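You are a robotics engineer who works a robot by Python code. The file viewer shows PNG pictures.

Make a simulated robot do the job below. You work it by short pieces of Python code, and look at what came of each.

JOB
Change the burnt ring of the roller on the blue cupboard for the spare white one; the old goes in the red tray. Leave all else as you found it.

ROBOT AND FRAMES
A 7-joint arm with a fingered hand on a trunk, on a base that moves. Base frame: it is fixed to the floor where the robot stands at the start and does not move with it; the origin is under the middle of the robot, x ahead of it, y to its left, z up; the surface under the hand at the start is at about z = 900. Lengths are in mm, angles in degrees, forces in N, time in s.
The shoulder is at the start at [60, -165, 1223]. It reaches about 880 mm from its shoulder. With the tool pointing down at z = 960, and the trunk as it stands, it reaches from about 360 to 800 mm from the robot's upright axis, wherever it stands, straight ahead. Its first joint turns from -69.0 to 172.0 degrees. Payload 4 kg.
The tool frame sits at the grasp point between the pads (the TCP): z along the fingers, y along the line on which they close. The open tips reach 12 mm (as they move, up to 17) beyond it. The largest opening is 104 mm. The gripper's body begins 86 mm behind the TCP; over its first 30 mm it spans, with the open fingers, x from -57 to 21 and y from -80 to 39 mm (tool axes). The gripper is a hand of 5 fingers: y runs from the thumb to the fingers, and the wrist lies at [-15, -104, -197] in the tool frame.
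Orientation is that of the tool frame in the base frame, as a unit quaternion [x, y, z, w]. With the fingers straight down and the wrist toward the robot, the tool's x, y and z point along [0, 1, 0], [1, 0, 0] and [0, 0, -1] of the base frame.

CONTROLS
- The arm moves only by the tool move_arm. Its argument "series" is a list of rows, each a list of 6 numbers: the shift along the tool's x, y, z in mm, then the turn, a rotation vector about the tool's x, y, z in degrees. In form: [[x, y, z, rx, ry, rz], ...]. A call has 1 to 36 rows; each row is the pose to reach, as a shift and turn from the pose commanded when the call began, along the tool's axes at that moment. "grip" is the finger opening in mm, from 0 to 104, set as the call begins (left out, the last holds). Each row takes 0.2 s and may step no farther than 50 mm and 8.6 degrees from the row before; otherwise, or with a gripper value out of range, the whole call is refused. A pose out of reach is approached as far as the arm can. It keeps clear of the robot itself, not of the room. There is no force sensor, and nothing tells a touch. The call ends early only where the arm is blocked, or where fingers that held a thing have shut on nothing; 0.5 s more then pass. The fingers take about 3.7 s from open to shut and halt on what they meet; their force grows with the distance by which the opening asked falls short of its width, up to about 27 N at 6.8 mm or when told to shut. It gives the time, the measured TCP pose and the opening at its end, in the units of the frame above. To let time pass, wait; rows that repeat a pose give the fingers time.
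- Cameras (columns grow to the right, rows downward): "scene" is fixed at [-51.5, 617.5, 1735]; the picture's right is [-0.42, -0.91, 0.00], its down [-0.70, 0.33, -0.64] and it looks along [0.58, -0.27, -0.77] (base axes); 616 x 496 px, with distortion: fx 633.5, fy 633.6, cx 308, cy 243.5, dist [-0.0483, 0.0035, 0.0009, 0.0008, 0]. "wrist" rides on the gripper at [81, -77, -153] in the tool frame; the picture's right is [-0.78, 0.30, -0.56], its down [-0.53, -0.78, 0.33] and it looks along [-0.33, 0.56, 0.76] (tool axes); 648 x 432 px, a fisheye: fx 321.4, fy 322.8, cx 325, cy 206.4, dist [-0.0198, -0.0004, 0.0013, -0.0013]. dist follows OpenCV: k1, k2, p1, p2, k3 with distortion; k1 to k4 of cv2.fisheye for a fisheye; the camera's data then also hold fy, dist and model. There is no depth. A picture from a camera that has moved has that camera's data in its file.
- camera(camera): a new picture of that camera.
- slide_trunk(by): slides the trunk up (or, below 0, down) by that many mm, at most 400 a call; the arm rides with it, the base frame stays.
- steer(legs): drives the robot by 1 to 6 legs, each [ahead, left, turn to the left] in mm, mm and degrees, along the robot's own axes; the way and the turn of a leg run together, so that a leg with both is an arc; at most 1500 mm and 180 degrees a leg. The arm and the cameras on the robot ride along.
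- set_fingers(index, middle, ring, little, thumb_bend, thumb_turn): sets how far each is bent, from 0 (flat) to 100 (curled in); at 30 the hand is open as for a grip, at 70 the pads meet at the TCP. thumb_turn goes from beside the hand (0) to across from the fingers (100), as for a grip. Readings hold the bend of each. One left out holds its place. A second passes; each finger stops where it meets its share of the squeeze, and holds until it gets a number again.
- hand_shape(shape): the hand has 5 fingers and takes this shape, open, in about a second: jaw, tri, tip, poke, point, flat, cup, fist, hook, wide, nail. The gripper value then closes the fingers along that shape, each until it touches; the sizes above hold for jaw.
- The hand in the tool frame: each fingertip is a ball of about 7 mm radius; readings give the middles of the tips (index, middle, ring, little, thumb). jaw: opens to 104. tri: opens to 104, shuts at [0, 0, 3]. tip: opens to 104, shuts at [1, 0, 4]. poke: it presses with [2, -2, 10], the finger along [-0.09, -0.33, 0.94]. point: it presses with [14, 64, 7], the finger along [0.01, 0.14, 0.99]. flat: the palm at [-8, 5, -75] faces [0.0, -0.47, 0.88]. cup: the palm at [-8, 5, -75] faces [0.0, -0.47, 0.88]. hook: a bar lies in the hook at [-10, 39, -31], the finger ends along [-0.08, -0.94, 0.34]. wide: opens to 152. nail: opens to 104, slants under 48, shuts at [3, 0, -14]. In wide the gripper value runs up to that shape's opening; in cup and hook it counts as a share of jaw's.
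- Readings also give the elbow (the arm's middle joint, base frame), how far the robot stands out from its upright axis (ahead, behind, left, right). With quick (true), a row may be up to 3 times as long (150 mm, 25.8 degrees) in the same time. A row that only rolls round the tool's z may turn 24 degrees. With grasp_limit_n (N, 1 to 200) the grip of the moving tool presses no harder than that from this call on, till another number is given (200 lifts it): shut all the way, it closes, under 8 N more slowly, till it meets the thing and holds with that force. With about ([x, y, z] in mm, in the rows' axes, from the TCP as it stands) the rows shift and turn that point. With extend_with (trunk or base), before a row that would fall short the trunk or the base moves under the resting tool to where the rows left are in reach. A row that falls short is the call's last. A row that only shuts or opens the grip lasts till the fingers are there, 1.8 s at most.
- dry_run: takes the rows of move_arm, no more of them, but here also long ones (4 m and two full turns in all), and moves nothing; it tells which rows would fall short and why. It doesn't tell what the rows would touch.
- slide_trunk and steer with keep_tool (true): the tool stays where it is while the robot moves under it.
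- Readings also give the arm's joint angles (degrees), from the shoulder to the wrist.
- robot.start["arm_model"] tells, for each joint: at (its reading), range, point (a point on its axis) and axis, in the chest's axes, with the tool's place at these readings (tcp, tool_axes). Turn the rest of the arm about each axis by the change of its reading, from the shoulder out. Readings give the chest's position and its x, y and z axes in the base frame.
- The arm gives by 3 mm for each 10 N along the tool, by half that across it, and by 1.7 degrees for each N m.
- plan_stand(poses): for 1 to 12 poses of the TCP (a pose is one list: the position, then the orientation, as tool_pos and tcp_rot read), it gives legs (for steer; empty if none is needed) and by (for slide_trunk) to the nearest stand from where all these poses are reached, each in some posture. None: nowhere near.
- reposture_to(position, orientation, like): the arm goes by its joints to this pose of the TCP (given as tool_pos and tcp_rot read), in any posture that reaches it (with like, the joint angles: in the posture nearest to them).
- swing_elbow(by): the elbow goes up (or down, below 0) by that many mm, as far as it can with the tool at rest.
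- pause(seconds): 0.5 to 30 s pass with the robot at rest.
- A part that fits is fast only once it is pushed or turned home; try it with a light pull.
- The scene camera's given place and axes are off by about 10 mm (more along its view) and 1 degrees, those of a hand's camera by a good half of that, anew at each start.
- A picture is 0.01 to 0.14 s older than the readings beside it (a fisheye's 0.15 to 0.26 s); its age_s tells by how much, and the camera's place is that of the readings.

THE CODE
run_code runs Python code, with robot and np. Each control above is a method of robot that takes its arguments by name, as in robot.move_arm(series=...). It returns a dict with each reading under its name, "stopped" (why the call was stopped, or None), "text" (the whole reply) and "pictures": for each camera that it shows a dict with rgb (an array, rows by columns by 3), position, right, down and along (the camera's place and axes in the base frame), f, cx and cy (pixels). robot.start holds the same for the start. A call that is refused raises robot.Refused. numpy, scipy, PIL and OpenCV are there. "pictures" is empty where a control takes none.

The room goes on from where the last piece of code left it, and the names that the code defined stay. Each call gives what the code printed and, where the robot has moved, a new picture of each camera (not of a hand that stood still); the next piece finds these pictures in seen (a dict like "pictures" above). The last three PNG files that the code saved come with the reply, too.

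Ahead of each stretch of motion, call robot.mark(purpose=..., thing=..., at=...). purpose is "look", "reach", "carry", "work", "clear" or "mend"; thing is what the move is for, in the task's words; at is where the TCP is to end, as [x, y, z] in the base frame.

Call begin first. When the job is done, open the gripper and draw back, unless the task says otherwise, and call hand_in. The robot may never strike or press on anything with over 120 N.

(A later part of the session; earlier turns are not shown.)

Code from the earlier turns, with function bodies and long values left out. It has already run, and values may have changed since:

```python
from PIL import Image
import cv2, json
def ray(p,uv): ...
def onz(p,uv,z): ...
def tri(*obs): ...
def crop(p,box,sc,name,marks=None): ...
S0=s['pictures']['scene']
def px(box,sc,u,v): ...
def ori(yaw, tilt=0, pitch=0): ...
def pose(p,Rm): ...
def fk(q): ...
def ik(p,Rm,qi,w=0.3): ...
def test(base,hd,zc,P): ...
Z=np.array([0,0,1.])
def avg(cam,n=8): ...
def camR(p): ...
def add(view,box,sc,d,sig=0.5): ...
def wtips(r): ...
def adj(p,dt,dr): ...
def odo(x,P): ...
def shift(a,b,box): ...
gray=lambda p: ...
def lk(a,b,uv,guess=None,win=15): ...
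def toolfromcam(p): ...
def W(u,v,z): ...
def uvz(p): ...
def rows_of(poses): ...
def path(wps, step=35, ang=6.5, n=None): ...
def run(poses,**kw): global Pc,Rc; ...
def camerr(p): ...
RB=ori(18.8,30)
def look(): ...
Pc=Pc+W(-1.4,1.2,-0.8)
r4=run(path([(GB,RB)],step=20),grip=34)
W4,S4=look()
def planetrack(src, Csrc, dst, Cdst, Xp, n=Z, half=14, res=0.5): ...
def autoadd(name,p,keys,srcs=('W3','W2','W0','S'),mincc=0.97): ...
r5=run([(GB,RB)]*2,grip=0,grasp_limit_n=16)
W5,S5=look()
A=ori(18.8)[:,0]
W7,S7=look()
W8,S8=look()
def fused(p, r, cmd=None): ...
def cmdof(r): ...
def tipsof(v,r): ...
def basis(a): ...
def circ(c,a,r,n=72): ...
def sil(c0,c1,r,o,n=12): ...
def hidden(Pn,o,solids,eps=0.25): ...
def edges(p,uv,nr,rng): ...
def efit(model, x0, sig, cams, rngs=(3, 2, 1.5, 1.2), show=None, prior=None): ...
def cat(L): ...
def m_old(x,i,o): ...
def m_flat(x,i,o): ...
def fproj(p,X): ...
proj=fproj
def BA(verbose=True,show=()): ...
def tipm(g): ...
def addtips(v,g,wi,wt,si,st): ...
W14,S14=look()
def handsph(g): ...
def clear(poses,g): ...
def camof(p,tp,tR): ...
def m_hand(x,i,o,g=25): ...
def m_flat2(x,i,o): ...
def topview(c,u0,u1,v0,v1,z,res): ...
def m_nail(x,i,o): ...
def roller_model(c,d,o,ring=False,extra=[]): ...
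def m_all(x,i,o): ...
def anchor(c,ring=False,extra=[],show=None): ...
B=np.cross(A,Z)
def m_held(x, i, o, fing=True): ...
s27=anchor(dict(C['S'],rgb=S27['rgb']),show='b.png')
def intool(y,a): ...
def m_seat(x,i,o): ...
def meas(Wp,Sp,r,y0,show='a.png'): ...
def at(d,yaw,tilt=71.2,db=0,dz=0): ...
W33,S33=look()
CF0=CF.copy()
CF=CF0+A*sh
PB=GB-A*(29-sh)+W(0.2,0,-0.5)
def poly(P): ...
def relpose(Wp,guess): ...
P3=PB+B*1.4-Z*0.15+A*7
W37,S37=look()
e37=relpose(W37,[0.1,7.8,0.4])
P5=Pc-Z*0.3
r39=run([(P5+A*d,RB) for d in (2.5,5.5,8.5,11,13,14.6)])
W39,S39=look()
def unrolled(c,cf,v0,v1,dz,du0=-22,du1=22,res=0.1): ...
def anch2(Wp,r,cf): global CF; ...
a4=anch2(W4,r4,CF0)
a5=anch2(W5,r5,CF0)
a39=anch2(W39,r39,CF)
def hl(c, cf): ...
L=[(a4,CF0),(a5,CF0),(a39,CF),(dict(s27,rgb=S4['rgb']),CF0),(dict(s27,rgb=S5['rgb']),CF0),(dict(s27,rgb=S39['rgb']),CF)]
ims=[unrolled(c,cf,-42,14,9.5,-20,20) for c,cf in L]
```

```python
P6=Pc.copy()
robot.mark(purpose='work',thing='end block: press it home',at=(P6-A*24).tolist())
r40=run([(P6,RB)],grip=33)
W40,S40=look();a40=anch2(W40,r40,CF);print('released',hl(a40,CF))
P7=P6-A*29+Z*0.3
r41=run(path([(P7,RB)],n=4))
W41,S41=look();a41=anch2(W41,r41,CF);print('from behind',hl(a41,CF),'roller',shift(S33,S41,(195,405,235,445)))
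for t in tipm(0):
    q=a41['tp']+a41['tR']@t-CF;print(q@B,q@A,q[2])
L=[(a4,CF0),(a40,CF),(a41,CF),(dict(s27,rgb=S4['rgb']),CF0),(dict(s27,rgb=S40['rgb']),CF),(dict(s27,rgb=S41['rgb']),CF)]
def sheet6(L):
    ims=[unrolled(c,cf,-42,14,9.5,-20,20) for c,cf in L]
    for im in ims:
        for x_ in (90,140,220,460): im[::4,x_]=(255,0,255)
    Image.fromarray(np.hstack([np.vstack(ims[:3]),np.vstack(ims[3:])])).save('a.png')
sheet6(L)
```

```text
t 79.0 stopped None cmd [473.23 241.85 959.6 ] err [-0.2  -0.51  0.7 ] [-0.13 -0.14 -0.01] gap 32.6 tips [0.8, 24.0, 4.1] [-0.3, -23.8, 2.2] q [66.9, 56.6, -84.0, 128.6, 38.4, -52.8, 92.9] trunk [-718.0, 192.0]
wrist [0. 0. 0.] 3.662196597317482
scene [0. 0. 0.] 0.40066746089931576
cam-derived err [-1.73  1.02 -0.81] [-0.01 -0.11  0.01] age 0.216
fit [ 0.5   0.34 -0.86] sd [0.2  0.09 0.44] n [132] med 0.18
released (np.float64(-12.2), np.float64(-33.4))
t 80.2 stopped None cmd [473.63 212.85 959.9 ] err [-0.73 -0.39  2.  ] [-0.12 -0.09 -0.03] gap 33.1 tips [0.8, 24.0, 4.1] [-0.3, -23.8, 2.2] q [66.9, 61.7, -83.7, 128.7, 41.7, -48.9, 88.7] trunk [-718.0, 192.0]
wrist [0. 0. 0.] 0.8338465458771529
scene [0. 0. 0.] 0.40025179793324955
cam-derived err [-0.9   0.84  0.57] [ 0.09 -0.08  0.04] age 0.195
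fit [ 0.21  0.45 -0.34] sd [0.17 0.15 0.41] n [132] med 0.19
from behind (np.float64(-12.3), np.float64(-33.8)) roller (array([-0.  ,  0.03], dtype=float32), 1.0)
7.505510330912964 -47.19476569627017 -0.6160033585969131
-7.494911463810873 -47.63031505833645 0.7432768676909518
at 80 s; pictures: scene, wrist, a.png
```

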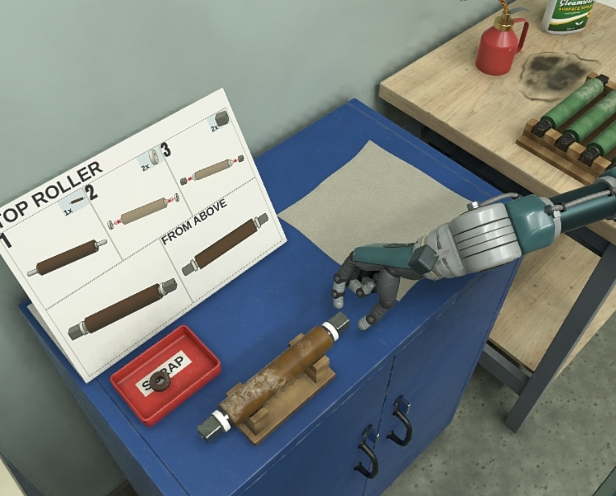

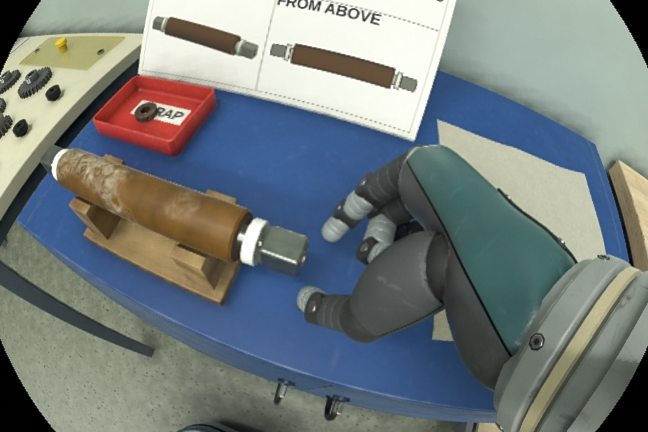

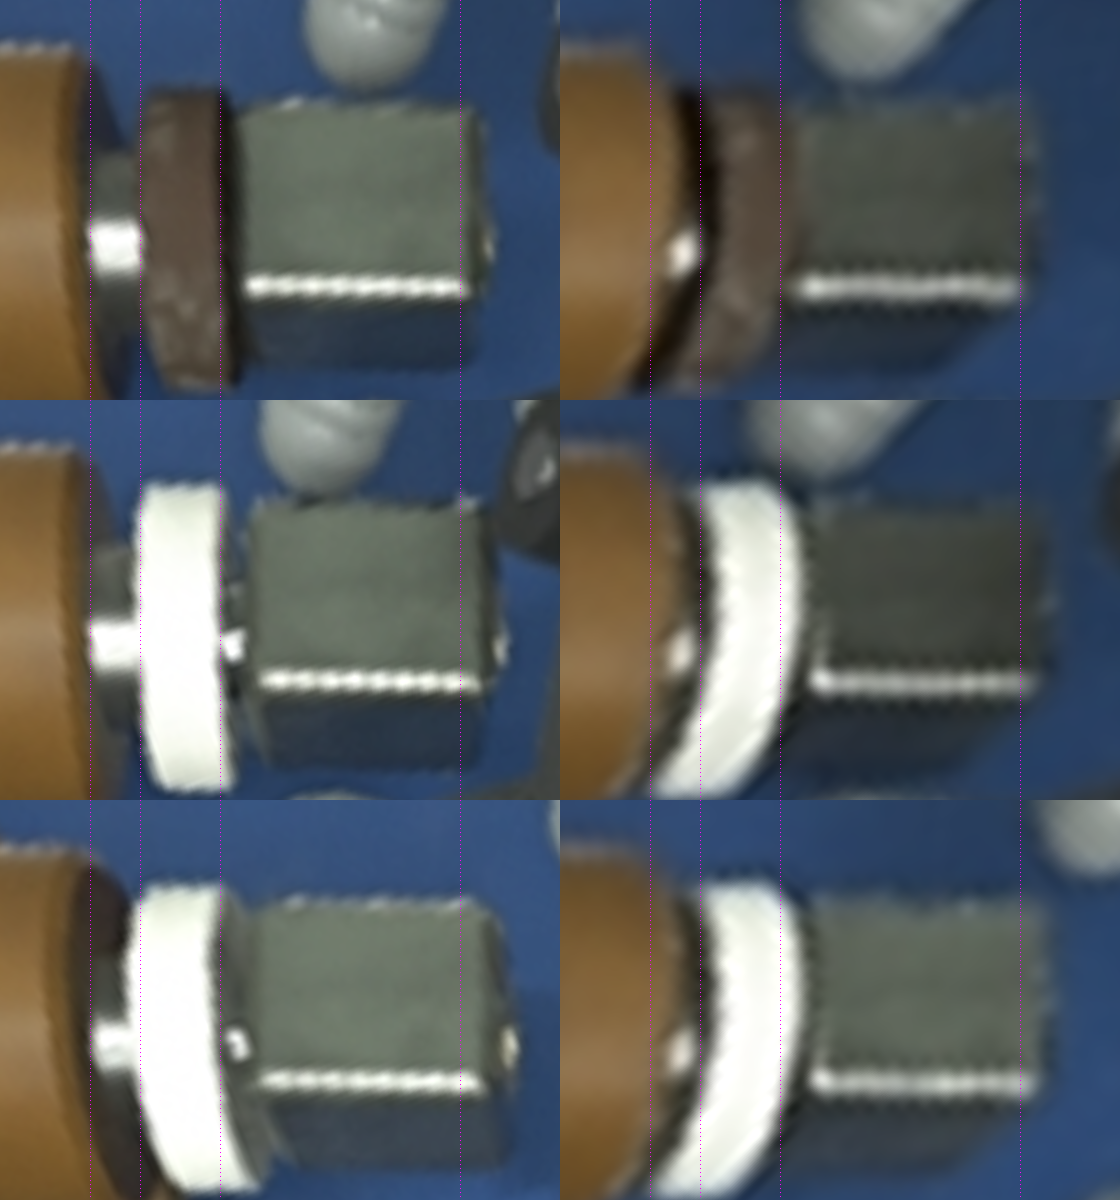

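```python
r42=run([(P7,RB)]+[(P7+A*d,RB) for d in (1.5,3.5,5.2,6.6,7.8,8.6)],grip=1,grasp_limit_n=8)
W42,S42=look();a42=anch2(W42,r42,CF);print('pressed',hl(a42,CF),'roller',shift(S33,S42,(195,405,235,445)))
for t in tipm(1):
    q=a42['tp']+a42['tR']@t-CF;print(q@B,q@A,q[2])
sheet6([(a4,CF0),(a41,CF),(a42,CF),(dict(s27,rgb=S4['rgb']),CF0),(dict(s27,rgb=S41['rgb']),CF),(dict(s27,rgb=S42['rgb']),CF)])
crop(W42,(200,190,380,330),6,'b.png')
```

```text
t 83.1 stopped None cmd [473.51 221.45 959.9 ] err [ 1.56 -3.6   1.4 ] [-0.1  -0.29 -0.  ] gap 0.0 tips [2.2, 3.4, 3.9] [-0.7, -7.1, 3.1] q [66.7, 60.2, -83.5, 128.5, 40.8, -50.4, 89.8] trunk [-718.0, 192.0]
wrist [0. 0. 0.] 3.109453589391861
scene [0. 0. 0.] 0.3998290436042452
cam-derived err [ 0.28 -1.62  0.53] [-0.09 -0.21  0.25] age 0.216
fit [ 0.41 -0.04 -0.01] sd [0.16 0.13 0.4 ] n [129] med 0.16
pressed (np.float64(-10.8), np.float64(-32.5)) roller (array([-0.02,  0.02], dtype=float32), 1.0)
9.512856126642067 -40.98695256200231 -1.2730037497790363
-6.488835672855458 -41.37799020979385 0.08454886868707945
at 83 s; pictures: scene, wrist, a.png, b.png
```

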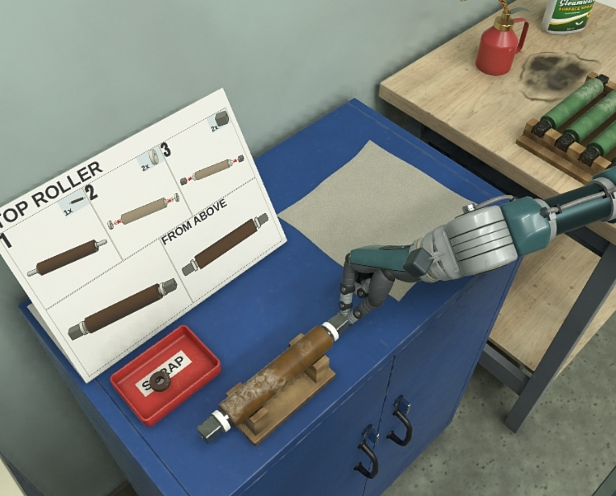

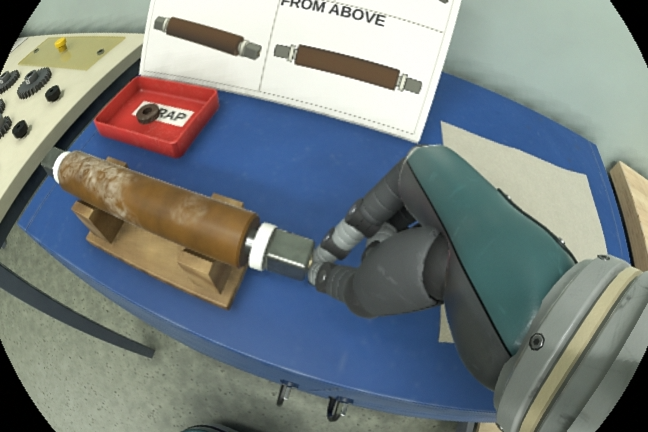

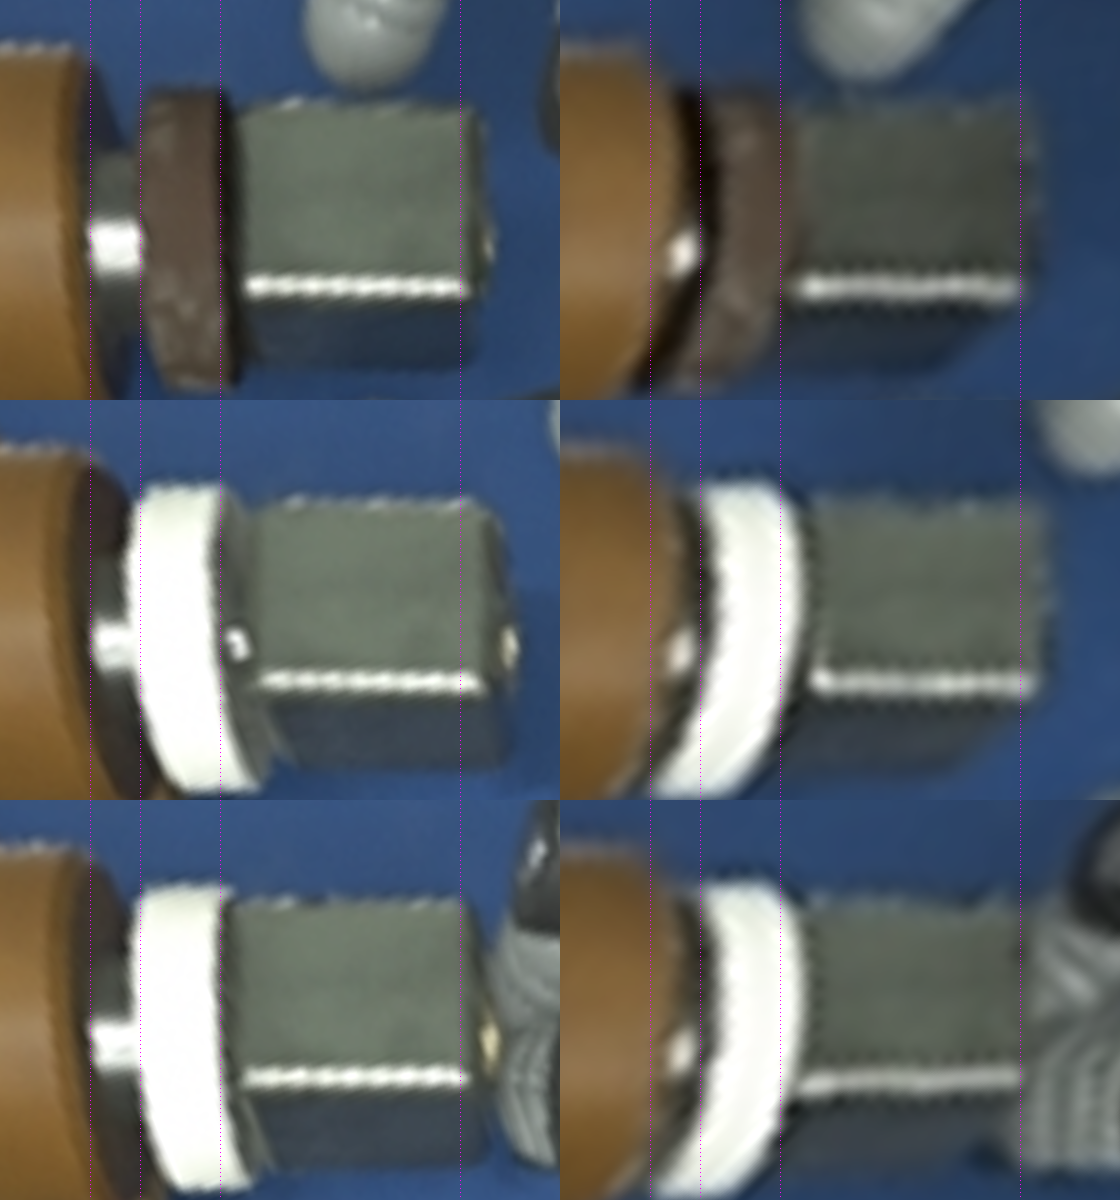

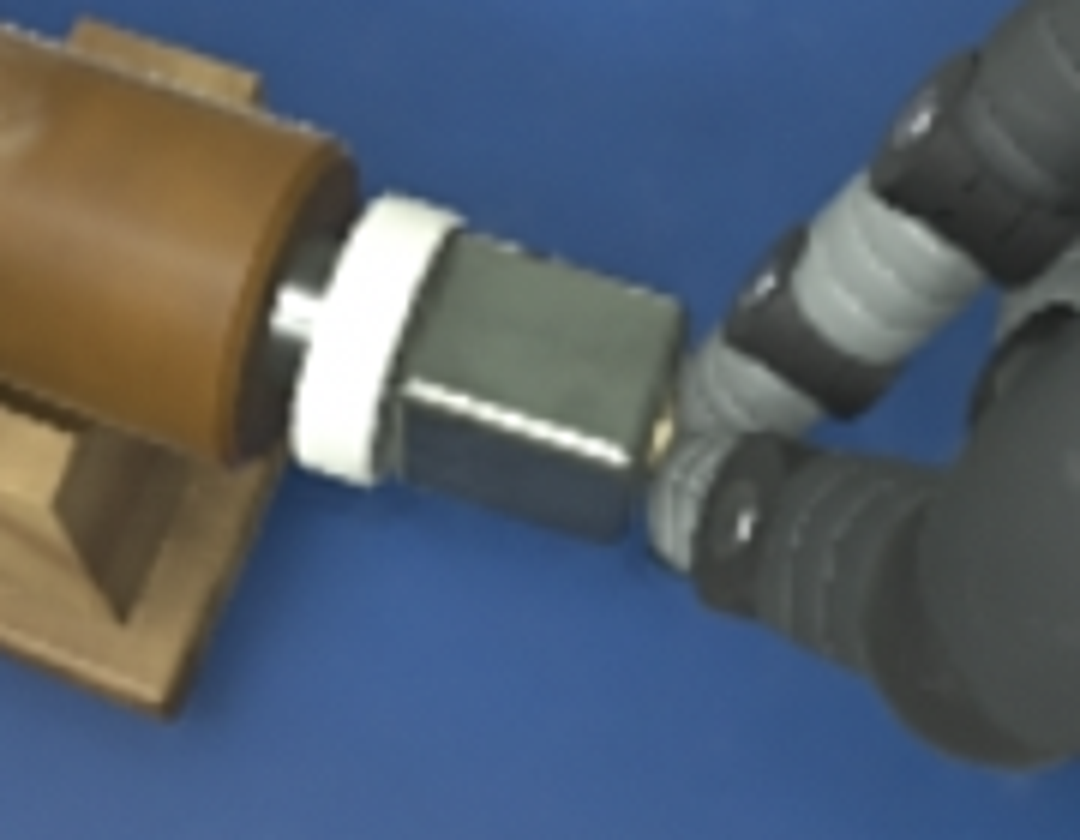

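```python
END=W(475,150,1050)
robot.mark(purpose='clear',thing='roller',at=END.tolist())
r43=run(path([(P7-A*6+Z*4,RB)],n=3))
W43,S43=look();a43=anch2(W43,r43,CF);print('free',hl(a43,CF),'start',hl(a4,CF0),'roller',shift(S33,S43,(195,405,235,445)))
sheet6([(a4,CF0),(a42,CF),(a43,CF),(dict(s27,rgb=S4['rgb']),CF0),(dict(s27,rgb=S42['rgb']),CF),(dict(s27,rgb=S43['rgb']),CF)])
crop(W43,(190,190,370,330),6,'b.png')
```

```text
t 84.4 stopped None cmd [473.72 206.86 963.9 ] err [0.77 0.15 3.  ] [ 0.07 -0.25 -0.05] gap 0.0 tips [2.4, 3.4, 4.4] [0.5, -7.7, 1.4] q [67.2, 62.8, -83.2, 128.7, 43.3, -48.5, 87.4] trunk [-718.0, 192.0]
wrist [0. 0. 0.] 1.9929210009907026
scene [0. 0. 0.] 0.4002616167434716
cam-derived err [ 0.19 -0.01 -0.08] [-0.04 -0.23  0.01] age 0.212
fit [ 0.86 -0.04 -0.11] sd [0.16 0.15 0.39] n [131] med 0.17
free (np.float64(-10.4), np.float64(-32.1)) start (np.float64(-10.7), np.float64(-32.1)) roller (array([-0.02,  0.04], dtype=float32), 1.0)
at 84 s; pictures: scene, wrist, a.png, b.png
```

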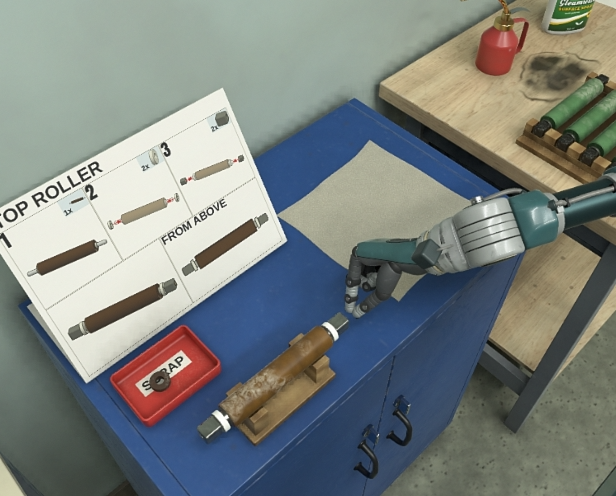

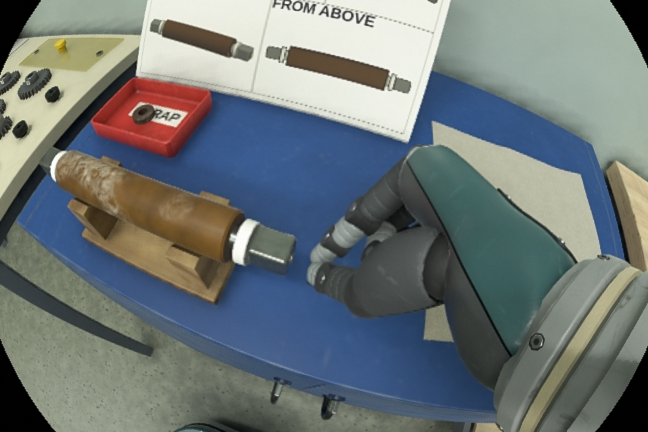

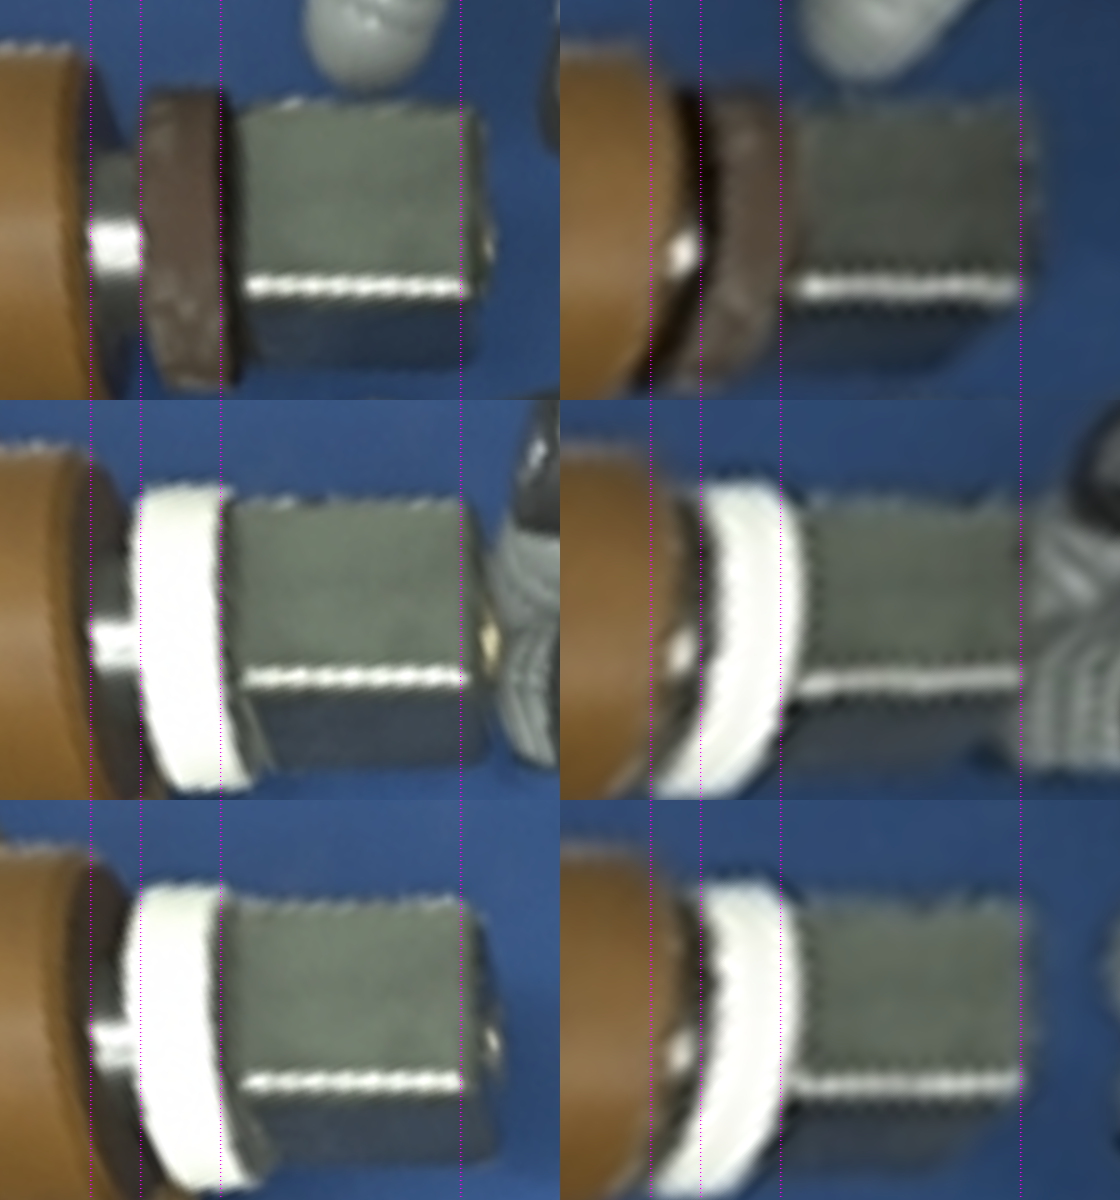

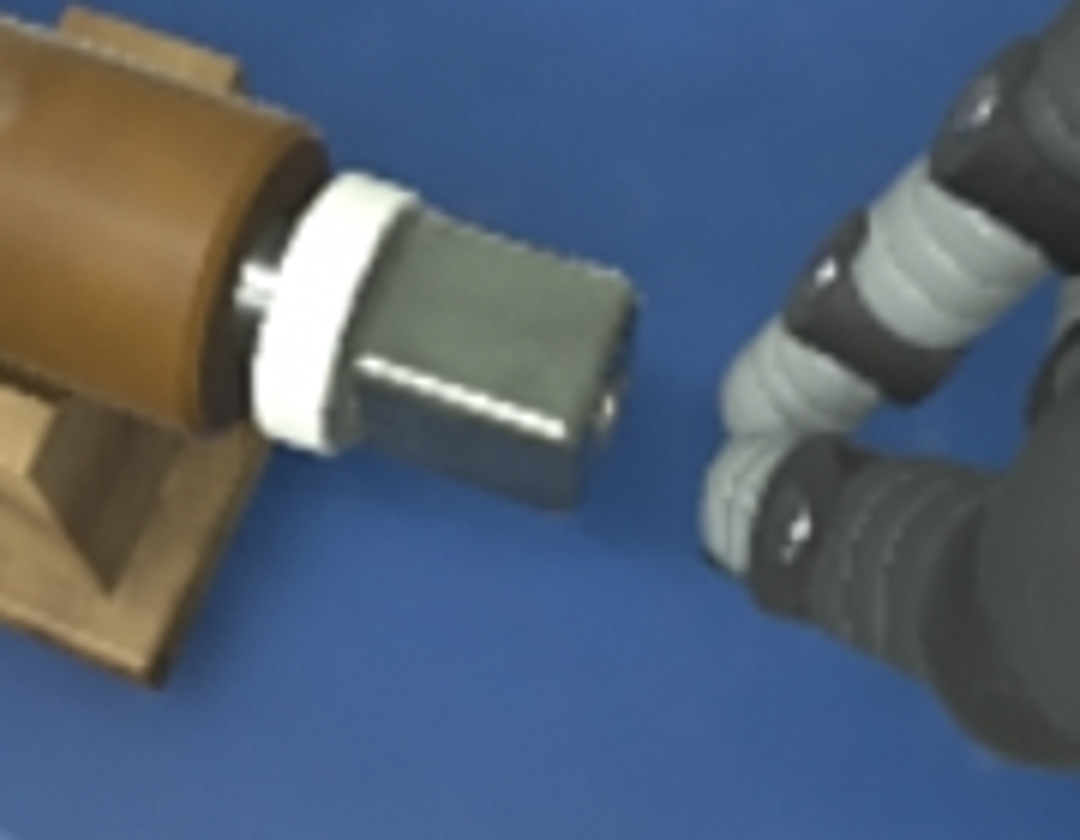

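```python
END=W(490,140,1070)
robot.mark(purpose='clear',thing='roller',at=END.tolist())
r44=run(path([(END,ori(18.8,20))],step=16),grip=104)
W44,S44=look()
print('block',shift(S43,S44,(318,308,352,342)),'cradle',shift(S0,S44,(240,420,290,450)),'tray',shift(S0,S44,(105,370,135,410)),'sheet',shift(S0,S44,(100,130,250,240)),'cloth',shift(S0,S44,(300,215,335,255)))
Image.fromarray(np.vstack([np.array(Image.fromarray(p['rgb']).crop((90,290,370,460)).resize((980,595),Image.BICUBIC)) for p in (S0,S44)])).save('a.png')
```

```text
t 86.8 stopped None cmd [ 490.  140. 1070.] err [-0.54 -1.47  2.4 ] [-0.11  0.3   0.26] gap 103.7 tips [0.1, 59.6, 1.7] [0.2, -60.4, 2.4] q [85.3, 68.6, -78.4, 127.5, 68.7, -62.5, 69.3] trunk [-718.0, 192.0]
wrist [0. 0. 0.] 0.5815793609967993
scene [0. 0. 0.] 0.4000614221128334
cam-derived err [-0.37 -0.8   2.22] [-0.03  0.38  0.13] age 0.203
block (array([-0.02, -0.02], dtype=float32), 0.98) cradle (array([-0.19, -0.14], dtype=float32), 0.972) tray (array([-0.08,  0.13], dtype=float32), 0.991) sheet (array([-0.01, -0.01], dtype=float32), 0.998) cloth (array([0.41, 0.49], dtype=float32), 0.944)
at 87 s; pictures: scene, wrist, a.png
```

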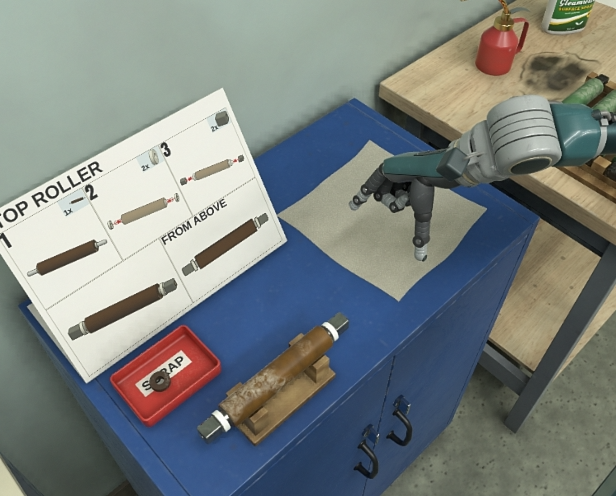

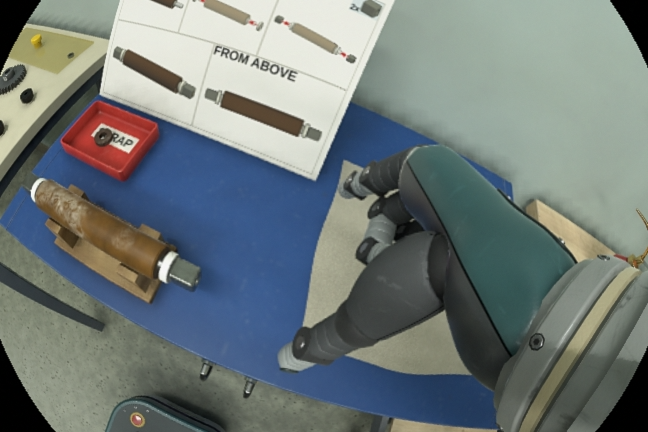

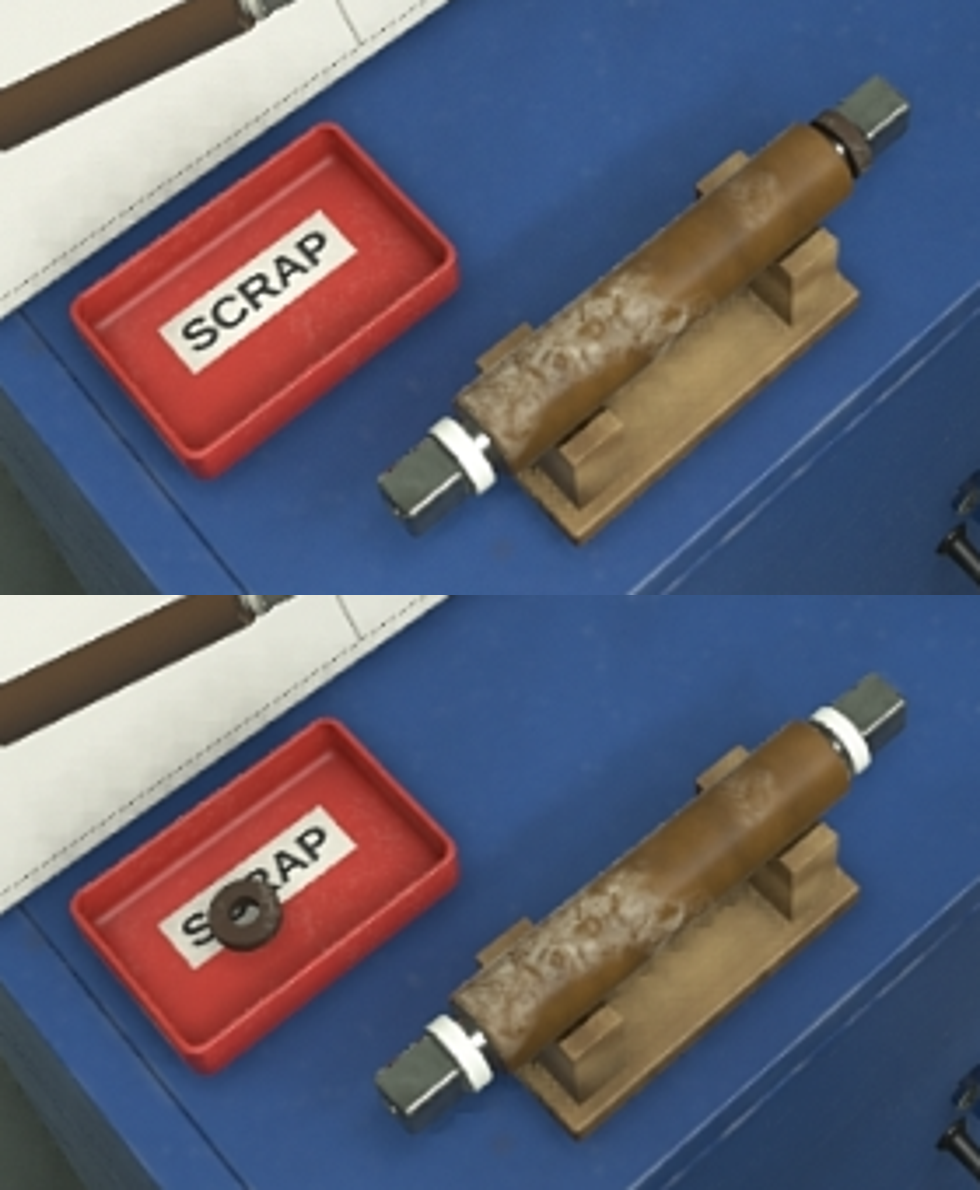

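Request:
hand_in()

```text
Handed in.
```

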